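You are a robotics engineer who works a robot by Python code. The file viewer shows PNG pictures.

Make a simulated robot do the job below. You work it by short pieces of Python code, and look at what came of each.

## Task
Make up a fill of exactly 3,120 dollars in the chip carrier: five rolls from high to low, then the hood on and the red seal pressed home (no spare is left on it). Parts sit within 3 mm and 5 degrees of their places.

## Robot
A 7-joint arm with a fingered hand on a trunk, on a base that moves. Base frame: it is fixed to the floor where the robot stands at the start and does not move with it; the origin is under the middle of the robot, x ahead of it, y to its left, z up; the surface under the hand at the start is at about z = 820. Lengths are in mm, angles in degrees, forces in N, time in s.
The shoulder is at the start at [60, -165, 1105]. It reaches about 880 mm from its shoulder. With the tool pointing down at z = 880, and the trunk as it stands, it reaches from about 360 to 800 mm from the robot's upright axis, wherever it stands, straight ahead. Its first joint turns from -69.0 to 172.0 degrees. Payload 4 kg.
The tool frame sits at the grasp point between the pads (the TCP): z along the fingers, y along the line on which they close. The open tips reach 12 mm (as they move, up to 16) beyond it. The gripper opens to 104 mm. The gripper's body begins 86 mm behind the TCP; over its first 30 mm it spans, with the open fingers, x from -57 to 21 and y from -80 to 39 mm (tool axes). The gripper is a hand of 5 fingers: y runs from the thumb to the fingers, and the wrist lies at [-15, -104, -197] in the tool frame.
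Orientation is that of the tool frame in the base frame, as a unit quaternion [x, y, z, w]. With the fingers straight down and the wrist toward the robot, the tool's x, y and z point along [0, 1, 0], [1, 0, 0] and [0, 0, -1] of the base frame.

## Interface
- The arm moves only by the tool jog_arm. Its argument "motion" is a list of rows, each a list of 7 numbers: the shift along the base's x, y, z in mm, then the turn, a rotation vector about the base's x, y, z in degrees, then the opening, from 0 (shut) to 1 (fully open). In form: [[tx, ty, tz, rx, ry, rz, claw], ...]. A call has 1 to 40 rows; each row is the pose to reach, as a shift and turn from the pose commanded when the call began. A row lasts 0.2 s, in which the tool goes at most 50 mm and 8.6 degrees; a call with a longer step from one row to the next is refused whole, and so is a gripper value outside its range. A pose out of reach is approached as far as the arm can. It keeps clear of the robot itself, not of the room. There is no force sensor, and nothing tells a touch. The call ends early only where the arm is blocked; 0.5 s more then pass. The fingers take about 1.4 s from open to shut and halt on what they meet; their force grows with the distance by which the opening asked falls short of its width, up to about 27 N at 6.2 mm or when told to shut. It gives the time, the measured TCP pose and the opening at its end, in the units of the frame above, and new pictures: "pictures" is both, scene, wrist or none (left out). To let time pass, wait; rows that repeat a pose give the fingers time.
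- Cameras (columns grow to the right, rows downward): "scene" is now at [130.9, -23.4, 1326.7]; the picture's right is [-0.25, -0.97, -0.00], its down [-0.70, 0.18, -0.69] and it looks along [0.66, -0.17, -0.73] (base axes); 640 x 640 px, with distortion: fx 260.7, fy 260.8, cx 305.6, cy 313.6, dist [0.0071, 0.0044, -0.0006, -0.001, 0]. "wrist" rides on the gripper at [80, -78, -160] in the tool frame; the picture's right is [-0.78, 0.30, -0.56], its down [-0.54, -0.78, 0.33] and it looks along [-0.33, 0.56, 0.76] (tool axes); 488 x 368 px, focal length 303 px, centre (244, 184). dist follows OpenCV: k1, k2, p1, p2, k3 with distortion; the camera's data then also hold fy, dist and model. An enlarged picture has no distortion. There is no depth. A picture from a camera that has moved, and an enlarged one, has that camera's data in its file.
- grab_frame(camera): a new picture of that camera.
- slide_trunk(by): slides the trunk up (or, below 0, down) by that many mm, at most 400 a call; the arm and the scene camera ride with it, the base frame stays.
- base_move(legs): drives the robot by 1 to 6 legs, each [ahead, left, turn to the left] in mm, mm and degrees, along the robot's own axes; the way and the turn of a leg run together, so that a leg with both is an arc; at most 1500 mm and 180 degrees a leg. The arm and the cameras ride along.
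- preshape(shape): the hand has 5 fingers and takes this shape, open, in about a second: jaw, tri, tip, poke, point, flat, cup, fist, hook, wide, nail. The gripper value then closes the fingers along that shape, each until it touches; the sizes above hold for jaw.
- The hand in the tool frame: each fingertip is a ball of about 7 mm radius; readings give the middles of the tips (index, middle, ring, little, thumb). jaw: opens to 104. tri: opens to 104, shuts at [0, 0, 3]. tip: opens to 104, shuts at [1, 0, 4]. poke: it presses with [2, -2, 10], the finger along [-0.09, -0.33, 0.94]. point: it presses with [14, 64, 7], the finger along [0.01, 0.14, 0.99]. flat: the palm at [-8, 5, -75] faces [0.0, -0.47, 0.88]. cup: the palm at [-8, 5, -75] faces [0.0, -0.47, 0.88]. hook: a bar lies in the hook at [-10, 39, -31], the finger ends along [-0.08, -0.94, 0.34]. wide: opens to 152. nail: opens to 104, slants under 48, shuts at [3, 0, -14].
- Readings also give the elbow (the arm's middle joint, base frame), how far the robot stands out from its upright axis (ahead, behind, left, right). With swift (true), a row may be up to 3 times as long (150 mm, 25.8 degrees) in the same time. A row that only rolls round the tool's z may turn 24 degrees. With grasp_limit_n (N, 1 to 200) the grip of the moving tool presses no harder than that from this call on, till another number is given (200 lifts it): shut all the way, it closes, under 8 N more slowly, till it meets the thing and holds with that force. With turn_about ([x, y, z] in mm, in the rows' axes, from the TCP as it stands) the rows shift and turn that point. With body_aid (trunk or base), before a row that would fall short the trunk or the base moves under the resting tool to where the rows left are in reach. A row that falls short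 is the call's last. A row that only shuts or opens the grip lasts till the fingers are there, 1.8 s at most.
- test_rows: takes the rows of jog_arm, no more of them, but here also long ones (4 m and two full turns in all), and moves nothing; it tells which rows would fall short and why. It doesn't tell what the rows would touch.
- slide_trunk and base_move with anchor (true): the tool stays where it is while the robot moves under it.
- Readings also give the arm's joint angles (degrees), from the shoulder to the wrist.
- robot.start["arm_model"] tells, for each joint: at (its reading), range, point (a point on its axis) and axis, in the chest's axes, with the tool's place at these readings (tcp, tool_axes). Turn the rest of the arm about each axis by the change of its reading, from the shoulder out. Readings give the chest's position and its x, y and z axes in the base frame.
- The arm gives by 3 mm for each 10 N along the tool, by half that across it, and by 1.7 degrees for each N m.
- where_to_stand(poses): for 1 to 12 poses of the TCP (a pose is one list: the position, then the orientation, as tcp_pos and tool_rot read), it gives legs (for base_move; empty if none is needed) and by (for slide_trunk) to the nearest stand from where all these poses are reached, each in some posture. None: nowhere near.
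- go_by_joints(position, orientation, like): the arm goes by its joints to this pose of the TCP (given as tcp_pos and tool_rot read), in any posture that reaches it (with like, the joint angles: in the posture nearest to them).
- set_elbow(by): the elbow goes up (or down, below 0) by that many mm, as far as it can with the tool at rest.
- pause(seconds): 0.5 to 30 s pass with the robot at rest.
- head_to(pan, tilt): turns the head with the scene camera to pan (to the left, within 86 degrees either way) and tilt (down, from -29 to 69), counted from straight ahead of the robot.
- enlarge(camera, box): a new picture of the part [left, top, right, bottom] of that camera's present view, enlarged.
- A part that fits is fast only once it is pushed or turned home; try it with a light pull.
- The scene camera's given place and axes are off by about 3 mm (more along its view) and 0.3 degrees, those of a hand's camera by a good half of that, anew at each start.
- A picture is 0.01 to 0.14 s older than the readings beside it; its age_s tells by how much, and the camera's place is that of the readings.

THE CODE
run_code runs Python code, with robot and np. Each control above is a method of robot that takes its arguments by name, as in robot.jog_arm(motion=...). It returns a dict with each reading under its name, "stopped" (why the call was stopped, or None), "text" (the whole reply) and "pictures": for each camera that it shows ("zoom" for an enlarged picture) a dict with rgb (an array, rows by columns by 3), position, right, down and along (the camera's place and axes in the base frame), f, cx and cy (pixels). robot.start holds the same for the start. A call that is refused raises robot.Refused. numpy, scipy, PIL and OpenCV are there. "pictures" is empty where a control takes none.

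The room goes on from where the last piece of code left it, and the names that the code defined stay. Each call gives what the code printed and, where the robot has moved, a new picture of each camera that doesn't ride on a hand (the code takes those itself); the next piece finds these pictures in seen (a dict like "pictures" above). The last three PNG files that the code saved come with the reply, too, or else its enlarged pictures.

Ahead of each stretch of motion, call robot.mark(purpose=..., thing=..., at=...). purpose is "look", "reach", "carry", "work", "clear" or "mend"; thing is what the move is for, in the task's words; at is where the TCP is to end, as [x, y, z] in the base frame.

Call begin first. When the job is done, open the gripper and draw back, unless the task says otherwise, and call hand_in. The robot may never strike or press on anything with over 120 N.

Request:
begin()

```text
The code runs in /workdir/runs/start0.
time_s: 0.0
tcp_pos: [510.7, -117.1, 1078.5]
tool_rot: [0.708, 0.706, 0.0, -0.002]
width: 103.7
shape: jaw
fingertips: [[6.1, 58.5, 2.0], [-11.2, 59.1, 3.6], [-28.2, 59.1, 0.1], [-43.6, 56.6, -18.1], [0.3, -58.7, 1.6]]
joint angles: [90.3, 44.7, -57.5, 116.0, 68.8, -104.8, 61.1]
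elbow: [314.4, -391.4, 1115.2]
trunk travel left (down, up): [-600.0, 310.0]
robot x, y, heading: [0.9, 0.6, -0.2]
stands out: [585.0, 240.0, 240.0, 471.0]
chest position: [2.1, -2.8, 1105.5]
chest axes: [[1.0, 0.0, -0.0025], [0.0, 1.0, 0.0026], [0.0025, -0.0026, 1.0]]
head pan, tilt: [-14.5, 46.5]
at 0 s; pictures: scene
```

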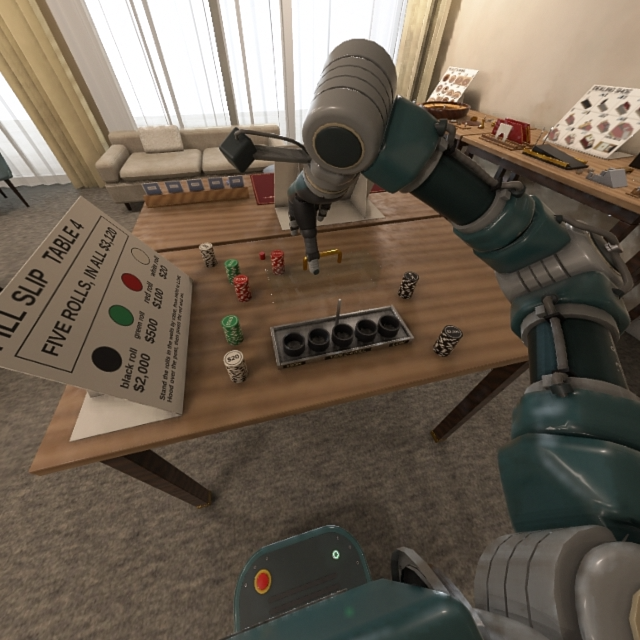

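```python
from PIL import Image
print({k:v for k,v in robot.start.items() if k not in('pictures',)})
def save(p,name): Image.fromarray(p['rgb']).save(name)
r=robot.enlarge(camera='scene',box=[0,190,230,420]); z1=r['pictures']['zoom']; save(z1,'a.png')
r=robot.enlarge(camera='scene',box=[260,260,480,400]); z2=r['pictures']['zoom']; save(z2,'b.png')
r=robot.enlarge(camera='scene',box=[180,200,400,400]); z3=r['pictures']['zoom']; save(z3,'c.png')
for z in (z1,z2,z3): print({k:(v if k!='rgb' else v.shape) for k,v in z.items()})
```

```text
{'stopped': None, 'text': 'time_s: 0.0\ntcp_pos: [510.7, -117.1, 1078.5]\ntool_rot: [0.708, 0.706, 0.0, -0.002]\nwidth: 103.7\nshape: jaw\nfingertips: [[6.1, 58.5, 2.0], [-11.2, 59.1, 3.6], [-28.2, 59.1, 0.1], [-43.6, 56.6, -18.1], [0.3, -58.7, 1.6]]\njoint angles: [90.3, 44.7, -57.5, 116.0, 68.8, -104.8, 61.1]\nelbow: [314.4, -391.4, 1115.2]\ntrunk travel left (down, up): [-600.0, 310.0]\nrobot x, y, heading: [0.9, 0.6, -0.2]\nstands out: [585.0, 240.0, 240.0, 471.0]\nchest position: [2.1, -2.8, 1105.5]\nchest axes: [[1.0, 0.0, -0.0025], [0.0, 1.0, 0.0026], [0.0025, -0.0026, 1.0]]\nhead pan, tilt: [-14.5, 46.5]', 'time_s': 0.0, 'tcp_pos': [510.7, -117.1, 1078.5], 'tool_rot': [0.708, 0.706, 0.0, -0.002], 'width': 103.7, 'shape': 'jaw', 'fingertips': [[6.1, 58.5, 2.0], [-11.2, 59.1, 3.6], [-28.2, 59.1, 0.1], [-43.6, 56.6, -18.1], [0.3, -58.7, 1.6]], 'joint angles': [90.3, 44.7, -57.5, 116.0, 68.8, -104.8, 61.1], 'elbow': [314.4, -391.4, 1115.2], 'trunk travel left (down, up)': [-600.0, 310.0], 'robot x, y, heading': [0.9, 0.6, -0.2], 'stands out': [585.0, 240.0, 240.0, 471.0], 'chest position': [2.1, -2.8, 1105.5], 'chest axes': [[1.0, 0.0, -0.0025], [0.0, 1.0, 0.0026], [0.0025, -0.0026, 1.0]], 'head pan, tilt': [-14.5, 46.5], 'arm_model':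 {'at': [90.3, 44.72, -57.5, 115.98, 68.75, -104.82, 61.11], 'range': [[-66.0, 170.0], [-23.0, 147.0], [-147.0, 147.0], [2.0, 144.0], [-164.0, 164.0], [-115.0, 115.0], [-172.0, 172.0]], 'point': [[57.2, -92.2, 0.3], [57.2, -162.2, 0.5], [129.7, -233.9, 1.2], [310.6, -389.4, 13.8], [350.9, -309.9, 68.0], [398.4, -125.3, 173.0], [431.7, -125.6, 129.2]], 'axis': [[0.0, -1.0, 0.0026], [0.0077, -0.0026, -1.0], [0.7106, -0.7036, 0.0073], [-0.3846, -0.3797, 0.8414], [0.2183, 0.8482, 0.4826], [0.6966, -0.4818, 0.5317], [0.6049, -0.0042, -0.7963]], 'slides': [False, False, False, False, False, False, False], 'tcp': [503.6, -111.3, -23.9], 'tool_axes': [[0.0013, 1.0, -0.0042], [1.0, -0.0013, 0.0039], [0.0039, -0.0042, -1.0]]}}
{'position': array([ 130.9,  -23.4, 1326.7]), 'right': array([-0.2498, -0.9683, -0.0018]), 'down': array([-0.7041,  0.183 , -0.6862]), 'along': array([ 0.6648, -0.1701, -0.7274]), 'f': 727.8, 'cx': 842.9, 'cy': 343.5, 'age_s': 0.03, 'rgb': (640, 640, 3)}
{'position': array([ 130.9,  -23.4, 1326.7]), 'right': array([-0.2498, -0.9683, -0.0018]), 'down': array([-0.7041,  0.183 , -0.6862]), 'along': array([ 0.6648, -0.1701, -0.7274]), 'f': 759.8, 'cx': 132.7, 'cy': 272.1, 'age_s': 0.03, 'rgb': (640, 640, 3)}
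{'position': array([ 130.9,  -23.4, 1326.7]), 'right': array([-0.2498, -0.9683, -0.0018]), 'down': array([-0.7041,  0.183 , -0.6862]), 'along': array([ 0.6648, -0.1701, -0.7274]), 'f': 759.8, 'cx': 364.6, 'cy': 359.1, 'age_s': 0.03, 'rgb': (640, 640, 3)}
at 0 s; pictures: a.png, b.png, c.png
```

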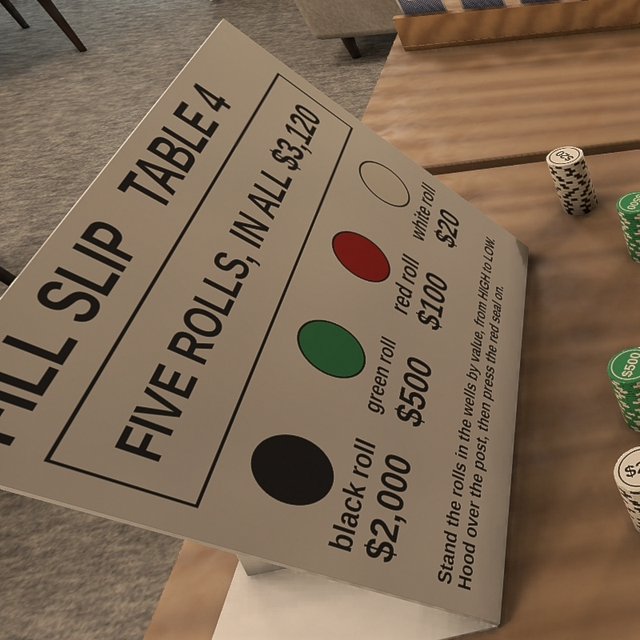

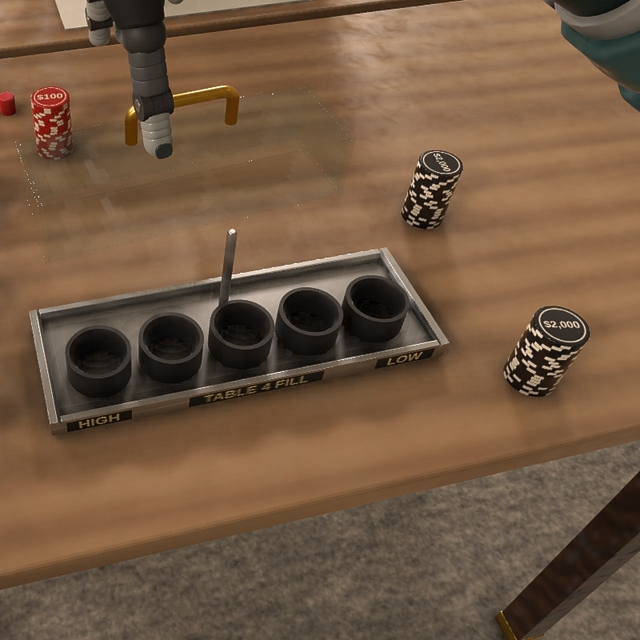

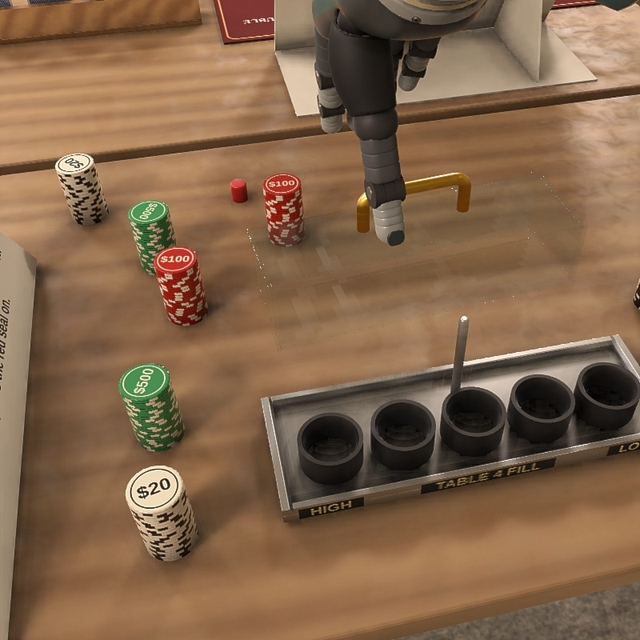

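```python
S0=robot.start['pictures']['scene']
r=robot.grab_frame(camera='wrist'); W0=r['pictures']['wrist']; 
print({k:(v if k!='rgb' else v.shape) for k,v in W0.items()})
Image.fromarray(W0['rgb']).resize((976,736),Image.LANCZOS).save('a.png')
r=robot.enlarge(camera='scene',box=[255,225,395,325]); zh=r['pictures']['zoom']; save(zh,'b.png')
r=robot.enlarge(camera='scene',box=[265,280,420,390]); zc=r['pictures']['zoom']; save(zc,'c.png')
for z in (zh,zc): print({k:(v if k!='rgb' else v.shape) for k,v in z.items()})
```

```text
{'position': array([ 432.5,  -37.4, 1240.1]), 'right': array([ 0.296 , -0.777 ,  0.5556]), 'down': array([-0.7773, -0.5339, -0.3326]), 'along': array([ 0.5551, -0.3335, -0.762 ]), 'f': 303.4, 'cx': 244.0, 'cy': 184.0, 'age_s': 0.025, 'rgb': (368, 488, 3)}
{'position': array([ 130.9,  -23.4, 1326.7]), 'right': array([-0.2498, -0.9683, -0.0018]), 'down': array([-0.7041,  0.183 , -0.6862]), 'along': array([ 0.6648, -0.1701, -0.7274]), 'f': 1192.4, 'cx': 230.9, 'cy': 496.1, 'age_s': 0.03, 'rgb': (640, 640, 3)}
{'position': array([ 130.9,  -23.4, 1326.7]), 'right': array([-0.2498, -0.9683, -0.0018]), 'down': array([-0.7041,  0.183 , -0.6862]), 'along': array([ 0.6648, -0.1701, -0.7274]), 'f': 1076.8, 'cx': 167.3, 'cy': 231.6, 'age_s': 0.03, 'rgb': (640, 640, 3)}
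at 0 s; pictures: a.png, b.png, c.png
```

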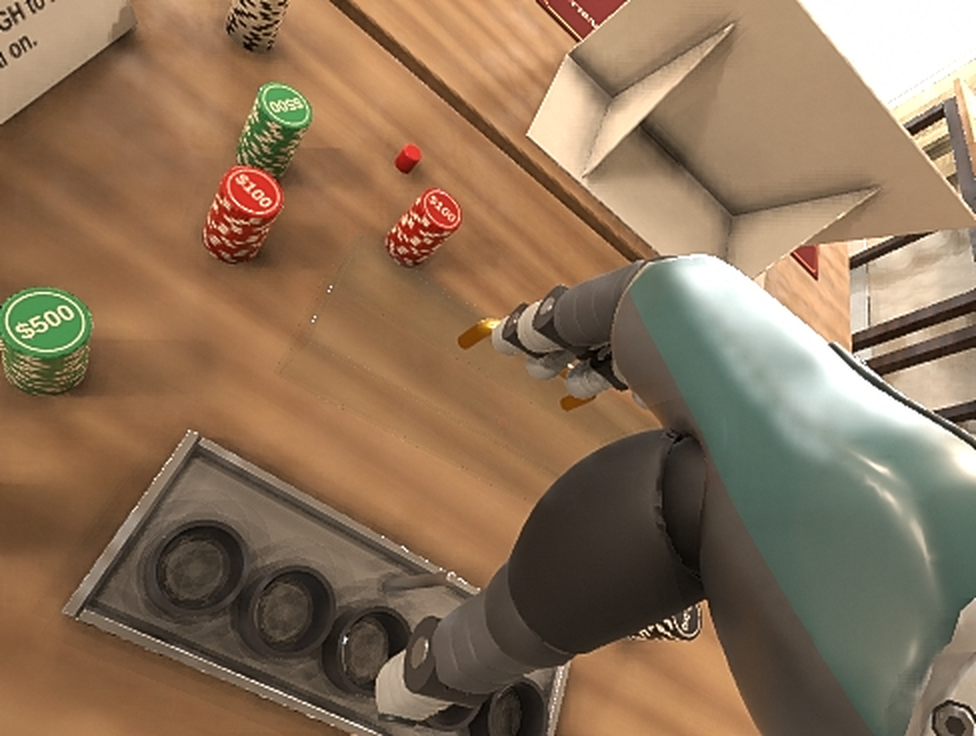

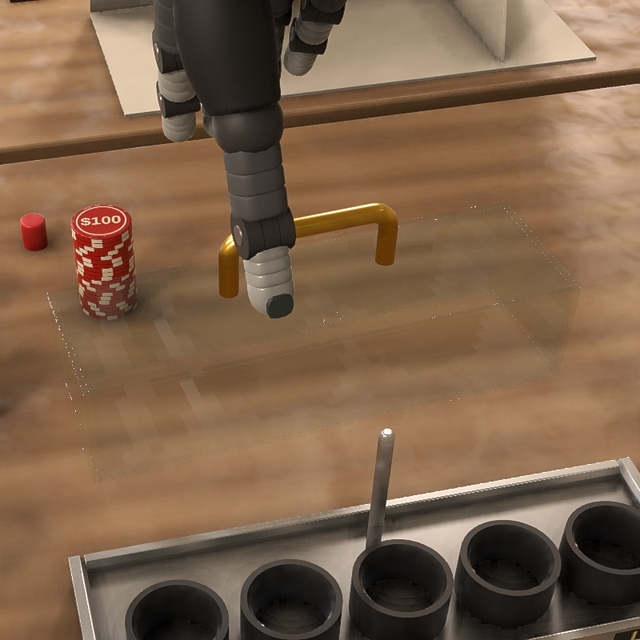

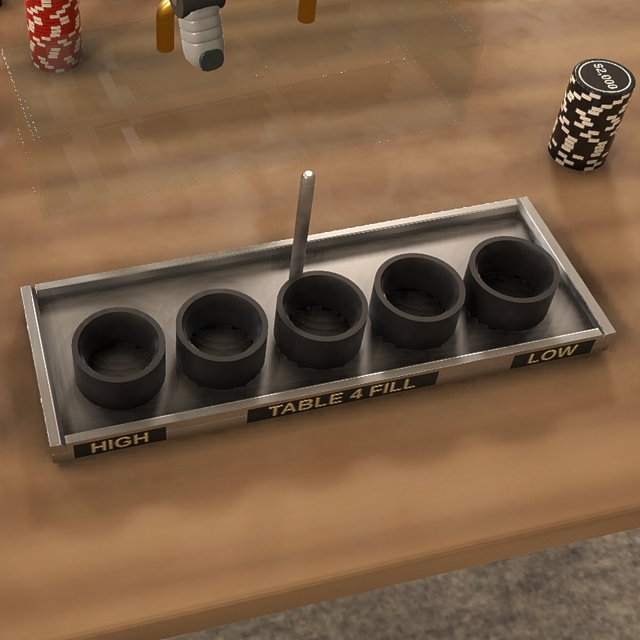

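```python
import cv2
def ray(p,u,v):
    x=(u-p['cx'])/p['f']; y=(v-p['cy'])/p.get('fy',p['f'])
    if 'dist' in p and p['dist'] is not None:
        q=cv2.undistortPoints(np.array([[[x,y]]],float),np.eye(3),np.array(p['dist'],float))[0,0]; x,y=q
    d=np.array(p['right'])*x+np.array(p['down'])*y+np.array(p['along']); return np.array(p['position'],float),d/np.linalg.norm(d)
def onz(p,u,v,z):
    o,d=ray(p,u,v); return o+d*(z-o[2])/d[2]
def proj(p,X):
    X=np.atleast_2d(np.array(X,float))-p['position']
    c=np.stack([X@p['right'],X@p['down'],X@p['along']],1)
    xy=c[:,:2]/c[:,2:]
    if 'dist' in p and p['dist'] is not None:
        xy=cv2.projectPoints(c,np.zeros(3),np.zeros(3),np.eye(3),np.array(p['dist'],float))[0][:,0]
    return xy*[p['f'],p.get('fy',p['f'])]+[p['cx'],p['cy']]
def tri(*obs):
    A=np.zeros((3,3));b=np.zeros(3);rs=[]
    for p,u,v in obs:
        o,d=ray(p,u,v);M=np.eye(3)-np.outer(d,d);A+=M;b+=M@o;rs.append((o,M))
    X=np.linalg.solve(A,b); return X,[round(float(np.linalg.norm(M@(X-o))),2) for o,M in rs]
def zoom(cam,box): return robot.enlarge(camera=cam,box=[int(b) for b in box])['pictures']['zoom']
def info(z): print({k:(v if k!='rgb' else v.shape) for k,v in z.items()})
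info(S0)
zA=zoom('scene',[195,230,301,336]); save(zA,'a.png')
zB=zoom('scene',[290,225,396,331]); save(zB,'b.png')
wA=zoom('wrist',[90,30,250,190]); save(wA,'c.png'); info(wA)
```

```text
{'position': array([ 130.9,  -23.4, 1326.7]), 'right': array([-0.2498, -0.9683, -0.0018]), 'down': array([-0.7041,  0.183 , -0.6862]), 'along': array([ 0.6648, -0.1701, -0.7274]), 'f': 260.7, 'cx': 305.6, 'cy': 313.6, 'fy': 260.8, 'dist': array([ 0.0071,  0.0044, -0.0006, -0.001 ,  0.    ]), 'model': 'radial', 'age_s': 0.03, 'rgb': (640, 640, 3)}
{'position': array([ 432.5,  -37.4, 1240.1]), 'right': array([ 0.296 , -0.777 ,  0.5556]), 'down': array([-0.7773, -0.5339, -0.3326]), 'along': array([ 0.5551, -0.3335, -0.762 ]), 'f': 697.8, 'cx': 414.2, 'cy': 354.2, 'age_s': 0.025, 'rgb': (368, 488, 3)}
at 0 s; pictures: a.png, b.png, c.png
```

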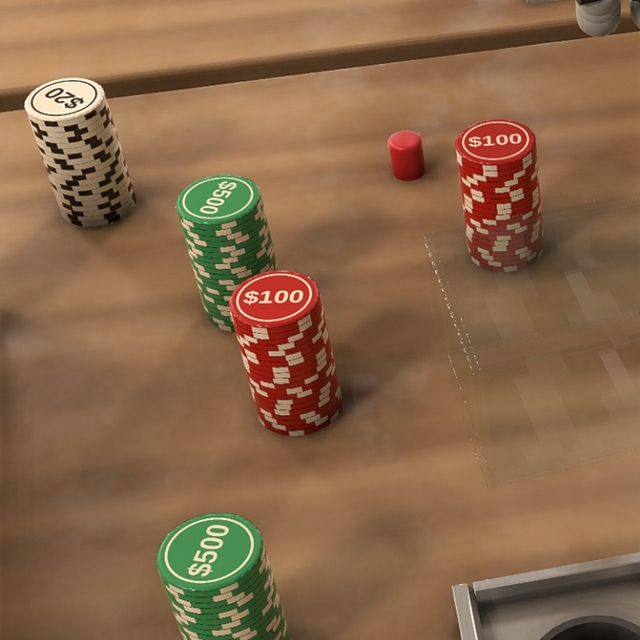

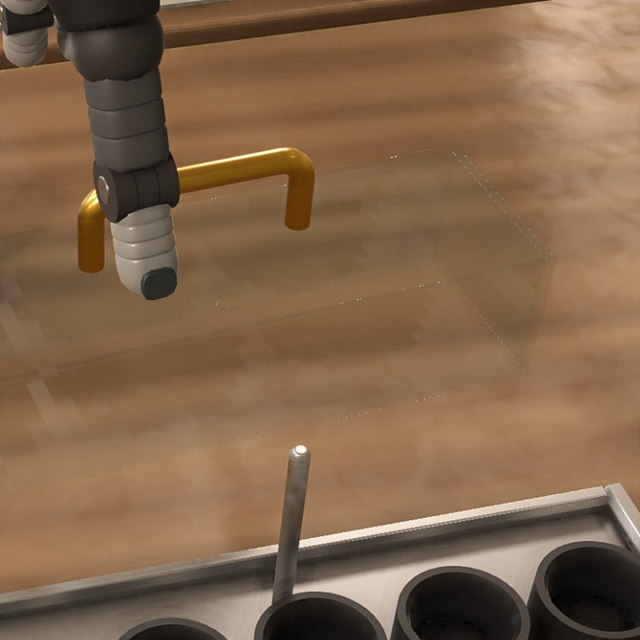

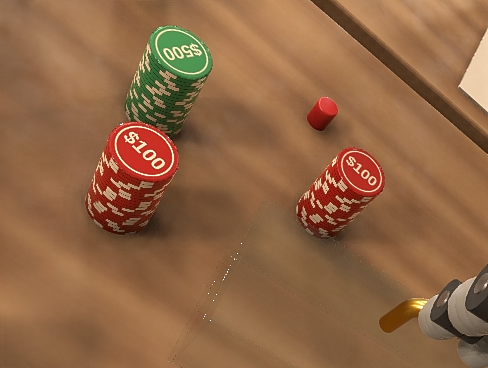

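```python
def enh(p,name,scale=2,sig=12,gain=6,box=None):
    im=p['rgb'].astype(np.float32)
    bl=cv2.GaussianBlur(im,(0,0),sig)
    e=np.clip((cv2.GaussianBlur(im,(0,0),0.7)-bl)*gain+128,0,255).astype(np.uint8)
    if box: e=e[box[1]:box[3],box[0]:box[2]]
    Image.fromarray(e).resize((int(e.shape[1]*scale),int(e.shape[0]*scale)),Image.LANCZOS).save(name)
enh(zh,'a.png',2,box=[0,160,640,520])
zH=zoom('scene',[305,255,355,305]); enh(zH,'b.png',1.5,sig=25,gain=5)
wB=zoom('wrist',[130,100,310,280]); enh(wB,'c.png',2.4); info(wB)
print('red near',tri((zA,276,298),(wA,143,150)))
print('green far',tri((zA,218,200),(wA,182,52)))
print('red far',tri((zA,496,140),(wA,362,171)))
print('seal',tri((zA,405,139),(wA,328,106)))
print('handle foot L',tri((zB,91,267),(wA,387,325)))
```

```text
{'position': array([ 432.5,  -37.4, 1240.1]), 'right': array([ 0.296 , -0.777 ,  0.5556]), 'down': array([-0.7773, -0.5339, -0.3326]), 'along': array([ 0.5551, -0.3335, -0.762 ]), 'f': 620.2, 'cx': 293.1, 'cy': 171.7, 'age_s': 0.025, 'rgb': (368, 488, 3)}
red near (array([702.76660408,  10.9680235 , 882.65836125]), [2.26, 2.26])
green far (array([787.87015475,  31.12778962, 879.64002609]), [1.64, 1.64])
red far (array([ 805.66401419, -106.99535788,  877.67573672]), [1.16, 1.16])
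seal (array([886.41861921, -66.39165358, 833.29985747]), [1.8, 1.8])
handle foot L (array([ 698.54762932, -167.31425358,  884.72979746]), [0.23, 0.23])
at 0 s; pictures: a.png, b.png, c.png
```

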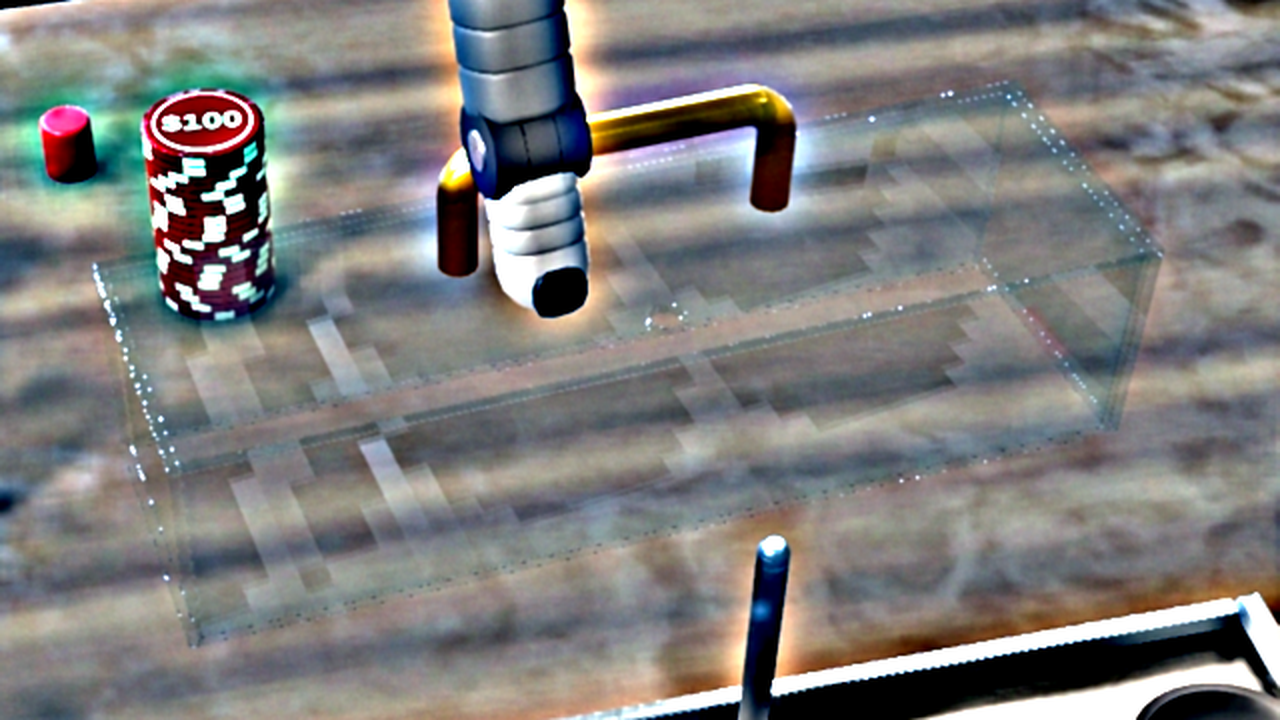

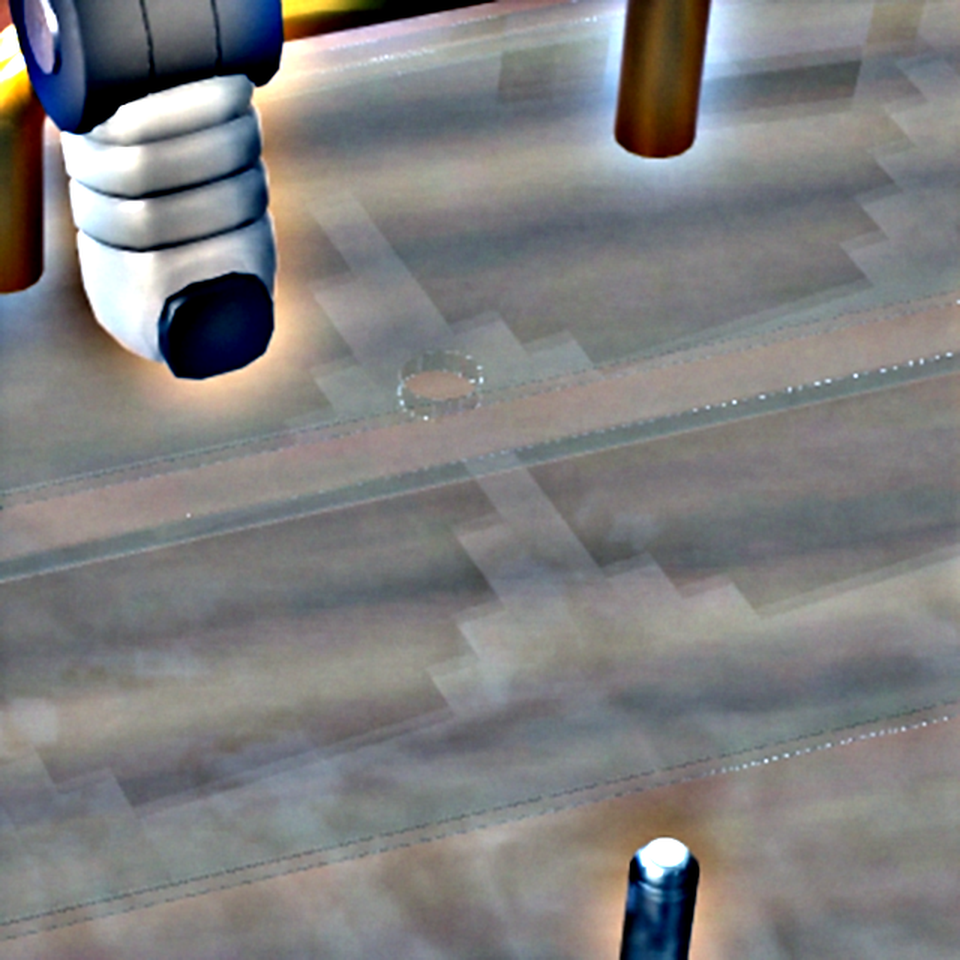

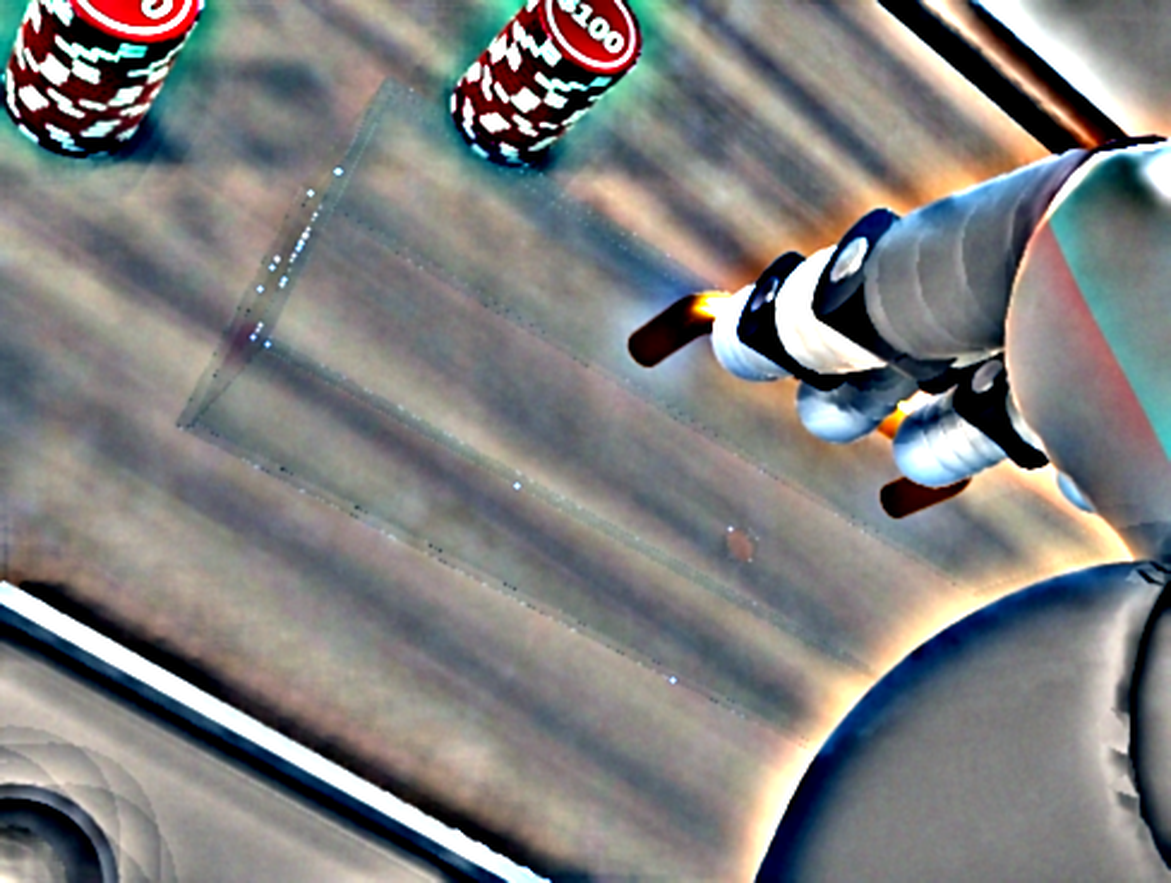

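```python
def up(p,name,s=2,gamma=1.0,box=None):
    im=p['rgb']
    if box: im=im[box[1]:box[3],box[0]:box[2]]
    im=(255*(im/255.)**gamma).astype(np.uint8)
    Image.fromarray(im).resize((int(im.shape[1]*s),int(im.shape[0]*s)),Image.LANCZOS).save(name)
zc1=zoom('scene',[265,290,350,375]); up(zc1,'a.png',1.5,0.65)
zc2=zoom('scene',[330,280,420,370]); up(zc2,'b.png',1.5,0.65)
wc=zoom('wrist',[25,205,245,368]); up(wc,'c.png',2.4,0.8); info(wc)
```

```text
{'position': array([ 432.5,  -37.4, 1240.1]), 'right': array([ 0.296 , -0.777 ,  0.5556]), 'down': array([-0.7773, -0.5339, -0.3326]), 'along': array([ 0.5551, -0.3335, -0.762 ]), 'f': 672.9, 'cx': 485.8, 'cy': -40.1, 'age_s': 0.025, 'rgb': (368, 488, 3)}
at 0 s; pictures: a.png, b.png, c.png
```

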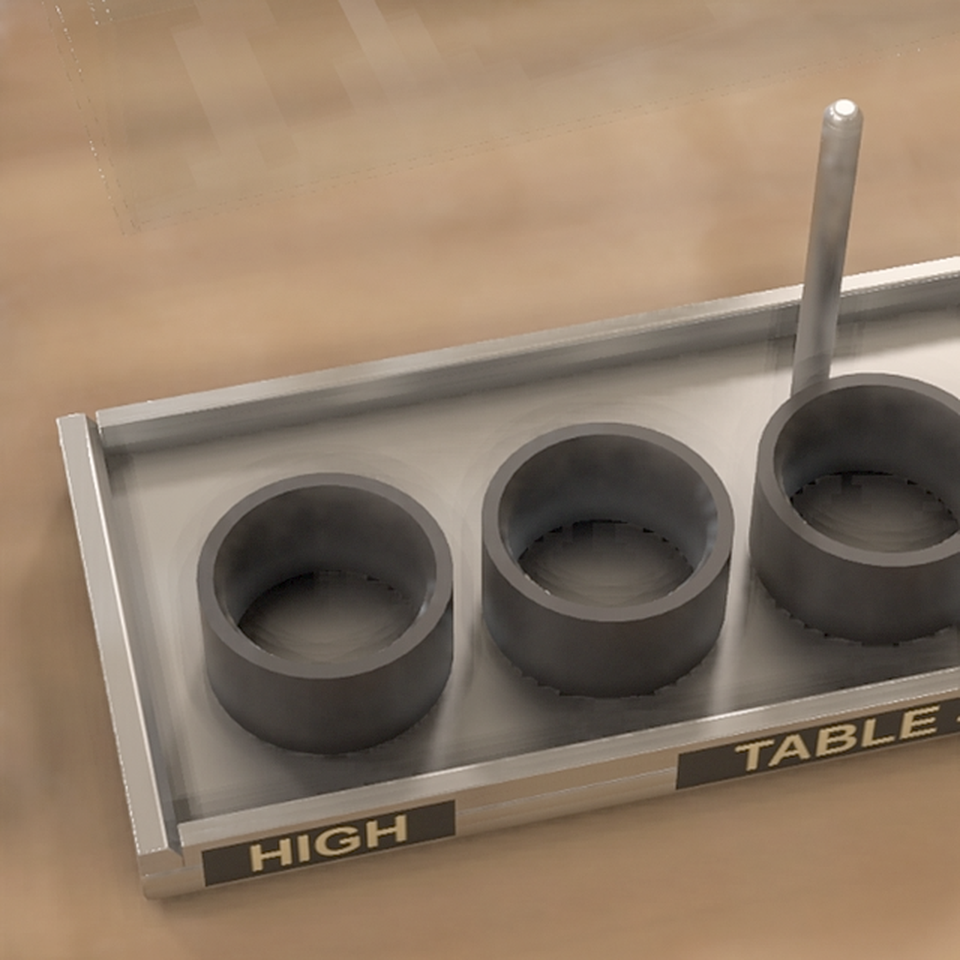

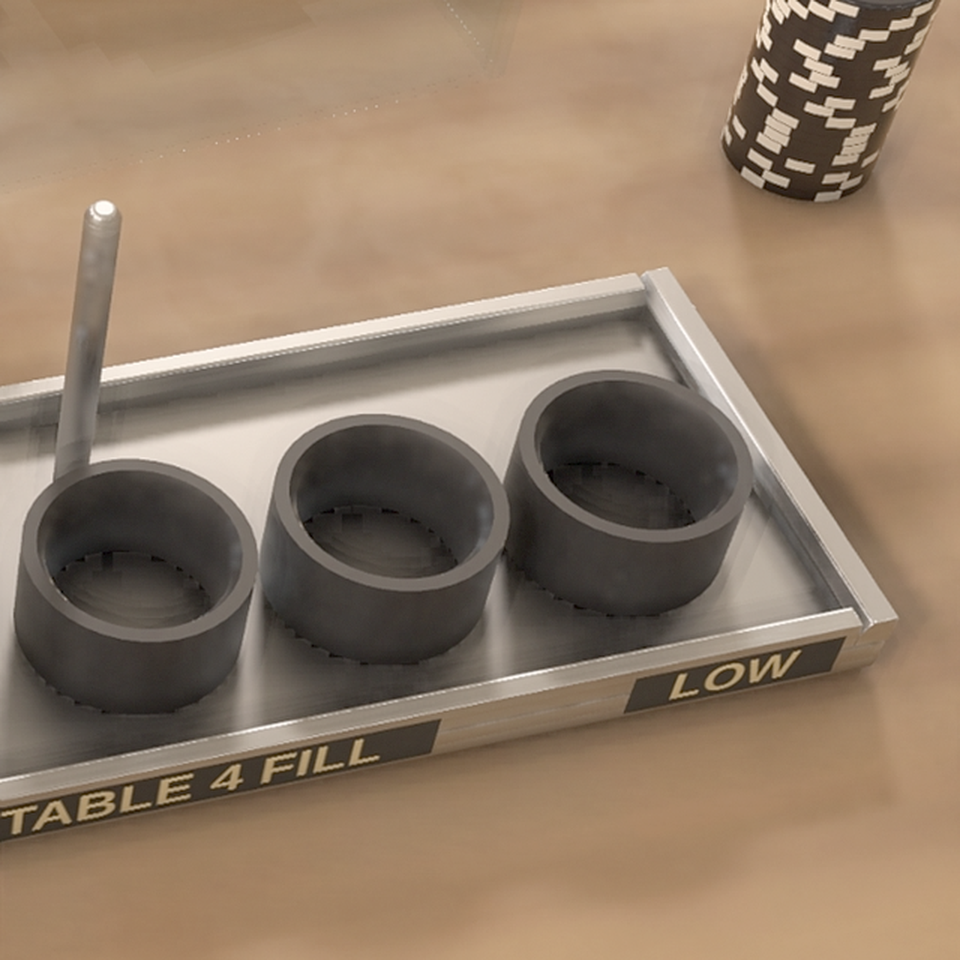

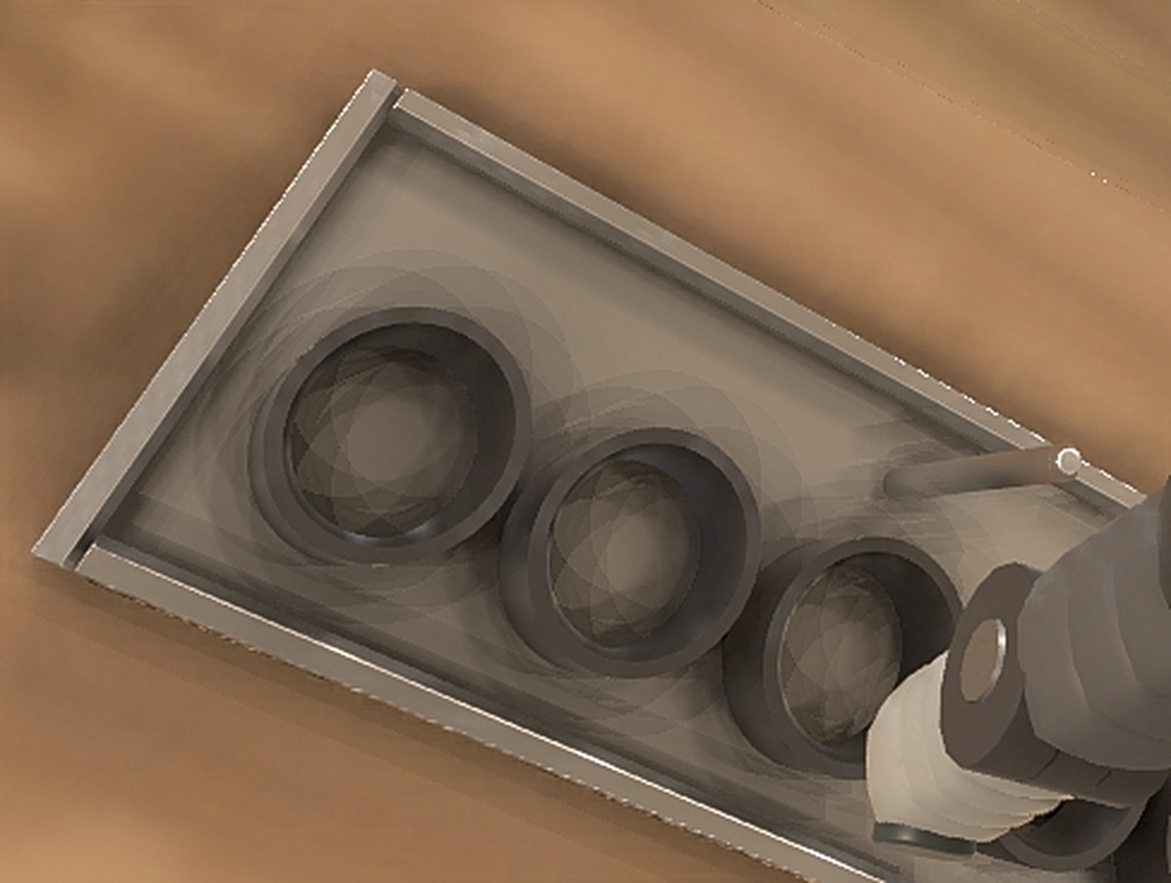

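```python
np.set_printoptions(precision=1,suppress=True,linewidth=160)
def T(name,*obs):
    X,res=tri(*obs); print(name,X,res); return X
T('car corner farL',(zc1,57/1.5,418/1.5),(wc,373/2.4,69/2.4))
T('car corner nearL',(zc1,137/1.5,853/1.5),(wc,32/2.4,551/2.4))
T('post top',(zc1,845/1.5,107/1.5),(wc,1068/2.4,461/2.4))
T('well1',(zc1,325/1.5,575/1.5),(wc,400/2.4,430/2.4))
T('well2',(zc1,608/1.5,521/1.5),(wc,646/2.4,545/2.4))
T('hole',(zH,440/1.5,385/1.5),(wB,740/2.4,545/2.4))
T('hood top farL',(zh,95/2,160+265/2),(wB,388/2.4,77/2.4))
T('hood top nearL',(zh,165/2,160+472/2),(wB,252/2.4,342/2.4))
T('hood bot nearL',(zh,190/2,160+646/2),(wB,177/2.4,427/2.4))
T('handle footL',(zh,457/2,160+266/2),(wB,641/2.4,352/2.4))
T('handle footR',(zh,769/2,160+201/2),(wB,890/2.4,502/2.4))
T('green near',(zA,211,549),(W0,46/2,322/2))
for nm,p,u,v,z in [('w3',zc2,140/1.5,550/1.5,850),('w4',zc2,391/1.5,502/1.5,850),('w5',zc2,635/1.5,456/1.5,850),('w1',zc1,325/1.5,575/1.5,850),('w2',zc1,608/1.5,521/1.5,850),('blk near',z2,561,324,884),('blk far',z2,441,163,884),('white near',z3,156,487,884),('white far',zA,64,99,884)]:
    print(nm,onz(p,u,v,z))
```

```text
car corner farL [557.3 -40.9 836.1] [0.95, 0.95]
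car corner nearL [443.7 -38.6 837. ] [0.61, 0.61]
post top [ 528.  -205.   917.2] [0.58, 0.58]
well1 [487.6 -85.8 853.3] [0.98, 0.98]
well2 [ 487.2 -145.2  852.2] [0.93, 0.93]
hole [ 657.6 -220.5  885.1] [0.43, 0.43]
hood top farL [726.4 -60.1 885.6] [1.24, 1.24]
hood top nearL [625.8 -65.7 887.8] [0.29, 0.29]
hood bot nearL [627.  -66.3 817.4] [0.78, 0.78]
handle footL [ 694.6 -165.7  888. ] [0.85, 0.85]
handle footR [ 703.6 -268.3  886.7] [0.98, 0.98]
green near [556.2  46.2 884.8] [1.37, 1.37]
w3 [ 487.9 -206.1  850. ]
w4 [ 486.8 -265.5  850. ]
w5 [ 485.6 -324.8  850. ]
w1 [490.1 -87.2 850. ]
w2 [ 489.1 -146.7  850. ]
blk near [ 402.6 -425.1  884. ]
blk far [ 598.2 -437.7  884. ]
white near [454.   43.1 884. ]
white far [888.5  99.9 884. ]
at 0 s; pictures: none, as the robot has not moved
```

```python
from scipy.spatial.transform import Rotation as R
R0=R.from_matrix(np.array([[0,1,0],[1,0,0],[0,0,-1]],float).T)
def RY(yaw): return R.from_euler('z',yaw,degrees=True)*R0
def pose(p,yaw): return [float(x) for x in p]+[float(x) for x in RY(yaw).as_quat()]
for u,v in [(184,414),(193,282),(70,441),(30,472),(528,356),(155,252),(440,217),(281,232),(385,217)]:
    print((u,v),onz(S0,u,v,820))
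P={'blk':([402,-425,868],0),'blkfar':([598,-438,868],0),'w1':([487,-86,876],0),'g1':([556,46,868],0),'g2':([788,31,868],0),'w3':([487,-205,876],-45),'w5':([486,-325,876],0),'wh':([454,43,868],0),'hood':([699,-217,915],4),'hood2':([487,-205,925],180),'hood2up':([487,-205,1030],180),'seal':([886,-66,835],0),'seal2':([528,-205,915],0),'seal3':([528,-205,915],90)}
for k,(p,y) in P.items():
    r=robot.where_to_stand(poses=[pose(p,y)]); print(k,r['text'].replace('\n',' | '))
print(robot.where_to_stand(poses=[pose(*P[k]) for k in ['blkfar','w1','g1','g2','w3','w5','wh','hood','hood2','hood2up','seal','seal3']])['text'])
```

```text
(184, 414) [392.2 155.6 820. ]
(193, 282) [805.7 153.5 820. ]
(70, 441) [393.3 351.  820. ]
(30, 472) [355.8 396.8 820. ]
(528, 356) [ 335.1 -603.8  820. ]
(155, 252) [1003.7  284.3  820. ]
(440, 217) [ 980.1 -808.1  820. ]
(281, 232) [1028.2 -157.9  820. ]
(385, 217) [1037.9 -592.1  820. ]
blk legs: [] | by: 0.0
blkfar legs: [] | by: 0.0
w1 legs: [] | by: 0.0
g1 legs: [] | by: 0.0
g2 legs: [[150.0, 0.0, 0.0]] | by: 0.0
w3 legs: [] | by: 0.0
w5 legs: [] | by: 0.0
wh legs: [] | by: 0.0
hood legs: [[75.0, 0.0, 0.0]] | by: 0.0
hood2 legs: [] | by: 0.0
hood2up legs: [[75.0, 0.0, 0.0]] | by: 0.0
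seal legs: [[225.0, 0.0, 0.0]] | by: 0.0
seal2 legs: [] | by: 0.0
seal3 legs: [] | by: 0.0
legs: [[300.0, -75.0, 0.0]]
by: 200.0
at 0 s; pictures: scene
```

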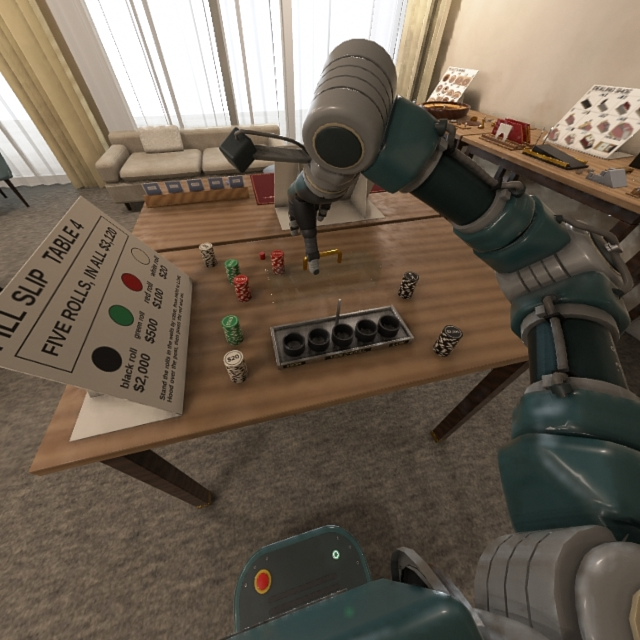

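```python
from scipy.optimize import least_squares
am=robot.start['arm_model']
Q0=np.array(am['at']); RNG=np.array(am['range']); PT=np.array(am['point']); AX=np.array(am['axis']); AX/=np.linalg.norm(AX,axis=1)[:,None]
TCP0=np.array(am['tcp']); TA0=np.array(am['tool_axes']).T
def fk(q,chest=np.array([2.1,-2.8,1105.5])):
    Rm=np.eye(3); t=np.zeros(3); pts=[]
    for i in range(7):
        pts.append(Rm@PT[i]+t+chest)
        Ri=R.from_rotvec(AX[i]*np.radians(q[i]-Q0[i])).as_matrix()
        t=t+Rm@(PT[i]-Ri@PT[i]); Rm=Rm@Ri
    return Rm@TCP0+t+chest, Rm@TA0, np.array(pts)
print(fk(Q0))
def ik(p,Rt,q0,chest,wm=0.02):
    Rt=Rt.as_matrix() if hasattr(Rt,'as_matrix') else Rt
    mid=RNG.mean(1); half=(RNG[:,1]-RNG[:,0])/2
    def f(q):
        P_,R_,_=fk(q,chest)
        return np.r_[P_-p,R.from_matrix(R_@Rt.T).as_rotvec()*300,((q-mid)/half)**3*1.0,(q-q0)*wm*0.1]
    s=least_squares(f,np.clip(q0,RNG[:,0]+.1,RNG[:,1]-.1),bounds=(RNG[:,0],RNG[:,1]))
    return s.x,np.linalg.norm(s.fun[:6])
def margin(q): return np.minimum(q-RNG[:,0],RNG[:,1]-q).min()
for ch in ([2,-3,1105],[100,-3,1105],[100,-3,1205],[150,-3,1205],[180,-3,1205]):
    print('chest',ch)
    for k,(p,y) in P.items():
        if k in('hood2','hood2up'): continue
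        q,e=ik(np.array(p,float),RY(y),Q0,np.array(ch,float)); print('  ',k,q,round(e,1),round(margin(q),1),'elbow',fk(q,np.array(ch,float))[2][3])
```

```text
(array([ 505.7, -114.1, 1081.6]), array([[ 0.,  1.,  0.],
       [ 1., -0., -0.],
       [-0.,  0., -1.]]), array([[  59.3,  -95. , 1105.8],
       [  59.3, -165. , 1106. ],
       [ 131.8, -236.7, 1106.7],
       [ 312.7, -392.2, 1119.3],
       [ 353. , -312.7, 1173.5],
       [ 400.5, -128.1, 1278.5],
       [ 433.8, -128.4, 1234.7]]))
chest [2, -3, 1105]
   blk [ 54.2 107.2 -69.9 119.8  77.8 -37.4  22.7] 0.0 24.2 elbow [  -3.6 -495.5 1160. ]
   blkfar [ 59.1  70.8 -56.   82.5  73.8 -56.7  10.2] 0.0 58.3 elbow [ 174.6 -480.9 1050.7]
   w1 [ 84.2  49.2 -90.  126.9  48.  -81.6  81. ] 0.0 17.1 elbow [ 295.5 -409.4 1082.8]
   g1 [ 87.6  23.1 -94.1 103.4  49.8 -80.7  85.2] 0.0 34.3 elbow [ 379.5 -280.3 1091.8]
   g2 [ 82.7  -3.7 -74.8  26.7  52.8 -58.8  35. ] 0.0 19.3 elbow [ 395.3 -124.3 1068.6]
   w3 [  96.5   54.3 -104.   124.    55.   -96.5  115.2] 0.0 18.5 elbow [ 272.5 -430.  1126.3]
   w5 [ 53.6  84.5 -57.8 119.4  62.1 -58.3  41. ] 0.0 24.6 elbow [ 105.3 -502.1 1085.8]
   wh [  94.7   23.9 -102.3  122.9   51.4  -86.2  103.6] 0.0 21.1 elbow [ 377.2 -285.1 1128.3]
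   hood [ 79.5  43.7 -71.7  76.9  62.7 -66.2  29.6] 0.0 48.8 elbow [ 315.  -386.6 1065.8]
   seal [ 81.   -3.9 -54.3   7.   44.4 -43.4  13.9] 60.0 5.0 elbow [ 395.1 -126.  1065.1]
   seal2 [ 79.9  65.  -77.  119.3  58.  -73.8  56.7] 0.0 24.7 elbow [ 219.  -465.1 1082.8]
   seal3 [ 74.1  56.9 -66.1  87.4 113.4 -82.1 -61.4] 0.0 32.9 elbow [ 255.1 -440.  1059.4]
chest [100, -3, 1105]
   blk [ 63.  124.4 -84.4 130.9  82.3 -31.1  12.9] 0.0 13.1 elbow [   1.6 -456.9 1187.1]
   blkfar [ 49.3  89.5 -56.1 102.5  77.8 -47.7  17.6] 0.0 41.5 elbow [ 179.4 -505.1 1102.1]
   w1 [ 67.1  50.4 -74.4 144.   42.7 -98.6  84.5] 5.3 0.0 elbow [ 372.8 -415.1 1021.4]
   g1 [  94.5   23.5 -102.1  121.9   51.5  -86.   103.1] 0.0 22.1 elbow [ 476.2 -282.6 1127.5]
   g2 [ 81.   15.5 -82.5  71.8  48.9 -71.9  60.2] 0.0 38.5 elbow [ 486.6 -236.8 1057.1]
   w3 [  99.5   60.3 -108.6  142.9   55.4 -102.7  126.6] 0.0 1.1 elbow [ 340.7 -451.  1131. ]
   w5 [ 50.7 103.4 -63.1 135.7  60.2 -47.5  48.4] 0.0 8.3 elbow [ 115.2 -499.9 1152.3]
   wh [ 102.9   16.4 -109.2  137.8   55.6  -90.7  125.2] 0.0 6.2 elbow [ 481.6 -243.1 1174.3]
   hood [ 78.6  57.9 -74.1 102.4  61.4 -68.9  42.4] 0.0 41.6 elbow [ 351.5 -443.1 1073.2]
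   seal [ 76.8  10.6 -70.6  39.8  50.3 -58.1  32.2] 0.0 33.6 elbow [ 487.7 -209.1 1036. ]
   seal2 [ 75.9  76.4 -73.3 138.5  57.3 -77.   64.2] 0.0 5.5 elbow [ 254.3 -491.2 1088.1]
   seal3 [ 64.9  70.9 -59.1 109.9 114.8 -77.1 -54.5] 0.0 34.1 elbow [ 277.  -481.1 1062. ]
chest [100, -3, 1205]
   blk [ 37.8 113.9 -85.3 125.4  25.3 -12.4  67.2] 0.0 18.6 elbow [  85.1 -484.  1301.3]
   blkfar [ 36.1  84.4 -56.4  97.8  69.  -35.3  21.7] 0.0 46.2 elbow [ 195.6 -502.  1172.8]
   w1 [ 54.5  51.5 -84.7 139.   21.8 -88.7  86.1] 0.0 5.0 elbow [ 343.7 -419.2 1076.3]
   g1 [ 70.6  24.4 -96.3 116.7  30.9 -88.8  96.1] 0.0 26.2 elbow [ 456.5 -287.8 1098.7]
   g2 [ 67.9  12.9 -77.3  66.5  36.6 -66.3  58.7] 0.0 35.9 elbow [ 470.3 -222.6 1084.3]
   w3 [  66.4   59.7  -95.4  137.    32.6 -102.9  123.7] 0.0 7.0 elbow [ 329.7 -448.9 1129.5]
   w5 [ 31.4  96.4 -63.9 130.4  34.1 -38.7  65.2] 0.0 13.6 elbow [ 154.3 -505.1 1227.9]
   wh [  74.6   20.2 -108.1  131.8   30.2  -99.   115. ] 0.0 12.2 elbow [ 469.8 -265.2 1114.3]
   hood [ 61.3  55.7 -67.8 100.1  50.  -62.   43.3] 0.0 43.9 elbow [ 342.6 -435.8 1113.8]
   seal [ 70.1   3.7 -68.8  24.6  47.9 -45.7  27.3] 0.0 22.6 elbow [ 480.  -168.6 1097. ]
   seal2 [ 49.3  73.8 -66.7 135.5  37.4 -69.4  67.4] 0.0 8.5 elbow [ 247.8 -486.8 1139.3]
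   seal3 [ 46.8  68.2 -53.8 107.6 106.5 -70.  -61.2] 0.0 36.4 elbow [ 268.6 -475.  1118.2]
chest [150, -3, 1205]
   blk [ 45.2 120.2 -97.5 128.9  11.9  -9.   74.6] 0.0 15.1 elbow [  95.9 -468.7 1312.8]
   blkfar [ 33.4  93.3 -61.1 106.   65.9 -28.   28.7] 0.0 38.0 elbow [ 214.2 -505.6 1213.4]
   w1 [-12.8   0.1 -18.1 144.  -13.9 -96.4  10.6] 13.0 0.0 elbow [ 150.9 -160.3  869.6]
   g1 [  72.4   23.2 -101.8  124.5   30.3  -93.7  104.9] 0.0 19.5 elbow [ 511.6 -281.3 1106.1]
   g2 [ 67.   18.4 -80.2  80.8  34.7 -71.7  66.8] 0.0 41.4 elbow [ 511.5 -254.1 1081. ]
   w3 [  25.4   56.8  -56.7  144.    16.6 -115.   107.8] 5.1 0.0 elbow [ 303.4 -440.9 1030.1]
   w5 [ 32.2 103.9 -72.4 136.9  22.2 -34.6  75.9] 0.0 7.1 elbow [ 178.5 -499.7 1263.1]
   wh [  77.3   13.8 -114.8  137.3   31.9 -104.2  127.2] 0.0 6.7 elbow [ 532.  -228.8 1125. ]
   hood [ 58.2  62.  -67.5 111.1  47.6 -63.1  48.9] 0.0 32.9 elbow [ 360.8 -457.1 1120.5]
   seal [ 64.1  16.7 -69.5  54.2  38.8 -55.8  42.6] 0.0 39.7 elbow [ 508.5 -245.  1068.1]
   seal2 [ 19.3  75.6 -39.2 144.   33.4 -73.1  66.3] 0.7 0.0 elbow [ 254.  -491.7 1120.4]
   seal3 [ 37.5  75.3 -48.2 117.5 106.8 -65.6 -59.8] 0.0 26.5 elbow [ 279.4 -490.4 1134.7]
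chest [180, -3, 1205]
   blk [  49.6  124.5 -104.3  130.3    7.5   -6.7   74.6] 0.0 13.7 elbow [  99.3 -456.1 1316.7]
   blkfar [ 32.   98.3 -64.2 110.3  62.3 -23.4  33.7] 0.0 33.7 elbow [ 228.  -504.2 1237.4]
   w1 [-18.7  -5.8 -18.5 144.  -19.5 -92.2   5.7] 34.1 0.0 elbow [ 147.7 -125.1  879.3]
   g1 [  73.8   21.4 -105.4  128.6   30.3  -96.8  110.7] 0.0 15.4 elbow [ 546.7 -271.7 1111.4]
   g2 [ 66.9  21.  -82.3  88.3  33.9 -74.6  71.5] 0.0 40.4 elbow [ 537.2 -268.7 1081.7]
   w3 [  33.7   58.2  -69.6  144.    18.9 -115.   115.8] 27.0 0.0 elbow [ 351.7 -444.7 1048. ]
   w5 [ 33.  108.1 -78.4 140.3  13.4 -32.6  82.4] 0.0 3.7 elbow [ 192.9 -494.2 1281.6]
   wh [  78.5    8.5 -118.5  140.    33.8 -107.4  135.3] 0.0 4.0 elbow [ 567.5 -198.2 1129.4]
   hood [ 55.9  65.7 -66.9 117.3  46.1 -63.6  52.1] 0.0 26.7 elbow [ 371.4 -467.8 1125.3]
   seal [ 61.8  21.4 -70.   65.3  36.3 -59.6  48. ] 0.0 44.4 elbow [ 525.8 -272.3 1059.7]
   seal2 [   1.1   -8.7   20.7  144.     6.  -109.7  -19.9] 24.3 0.0 elbow [ 263.2 -121.6  868.7]
   seal3 [ 32.   80.3 -45.7 122.9 107.6 -61.7 -60. ] 0.0 21.1 elbow [ 287.1 -498.1 1153.3]
at 0 s; pictures: none, as the robot has not moved
```

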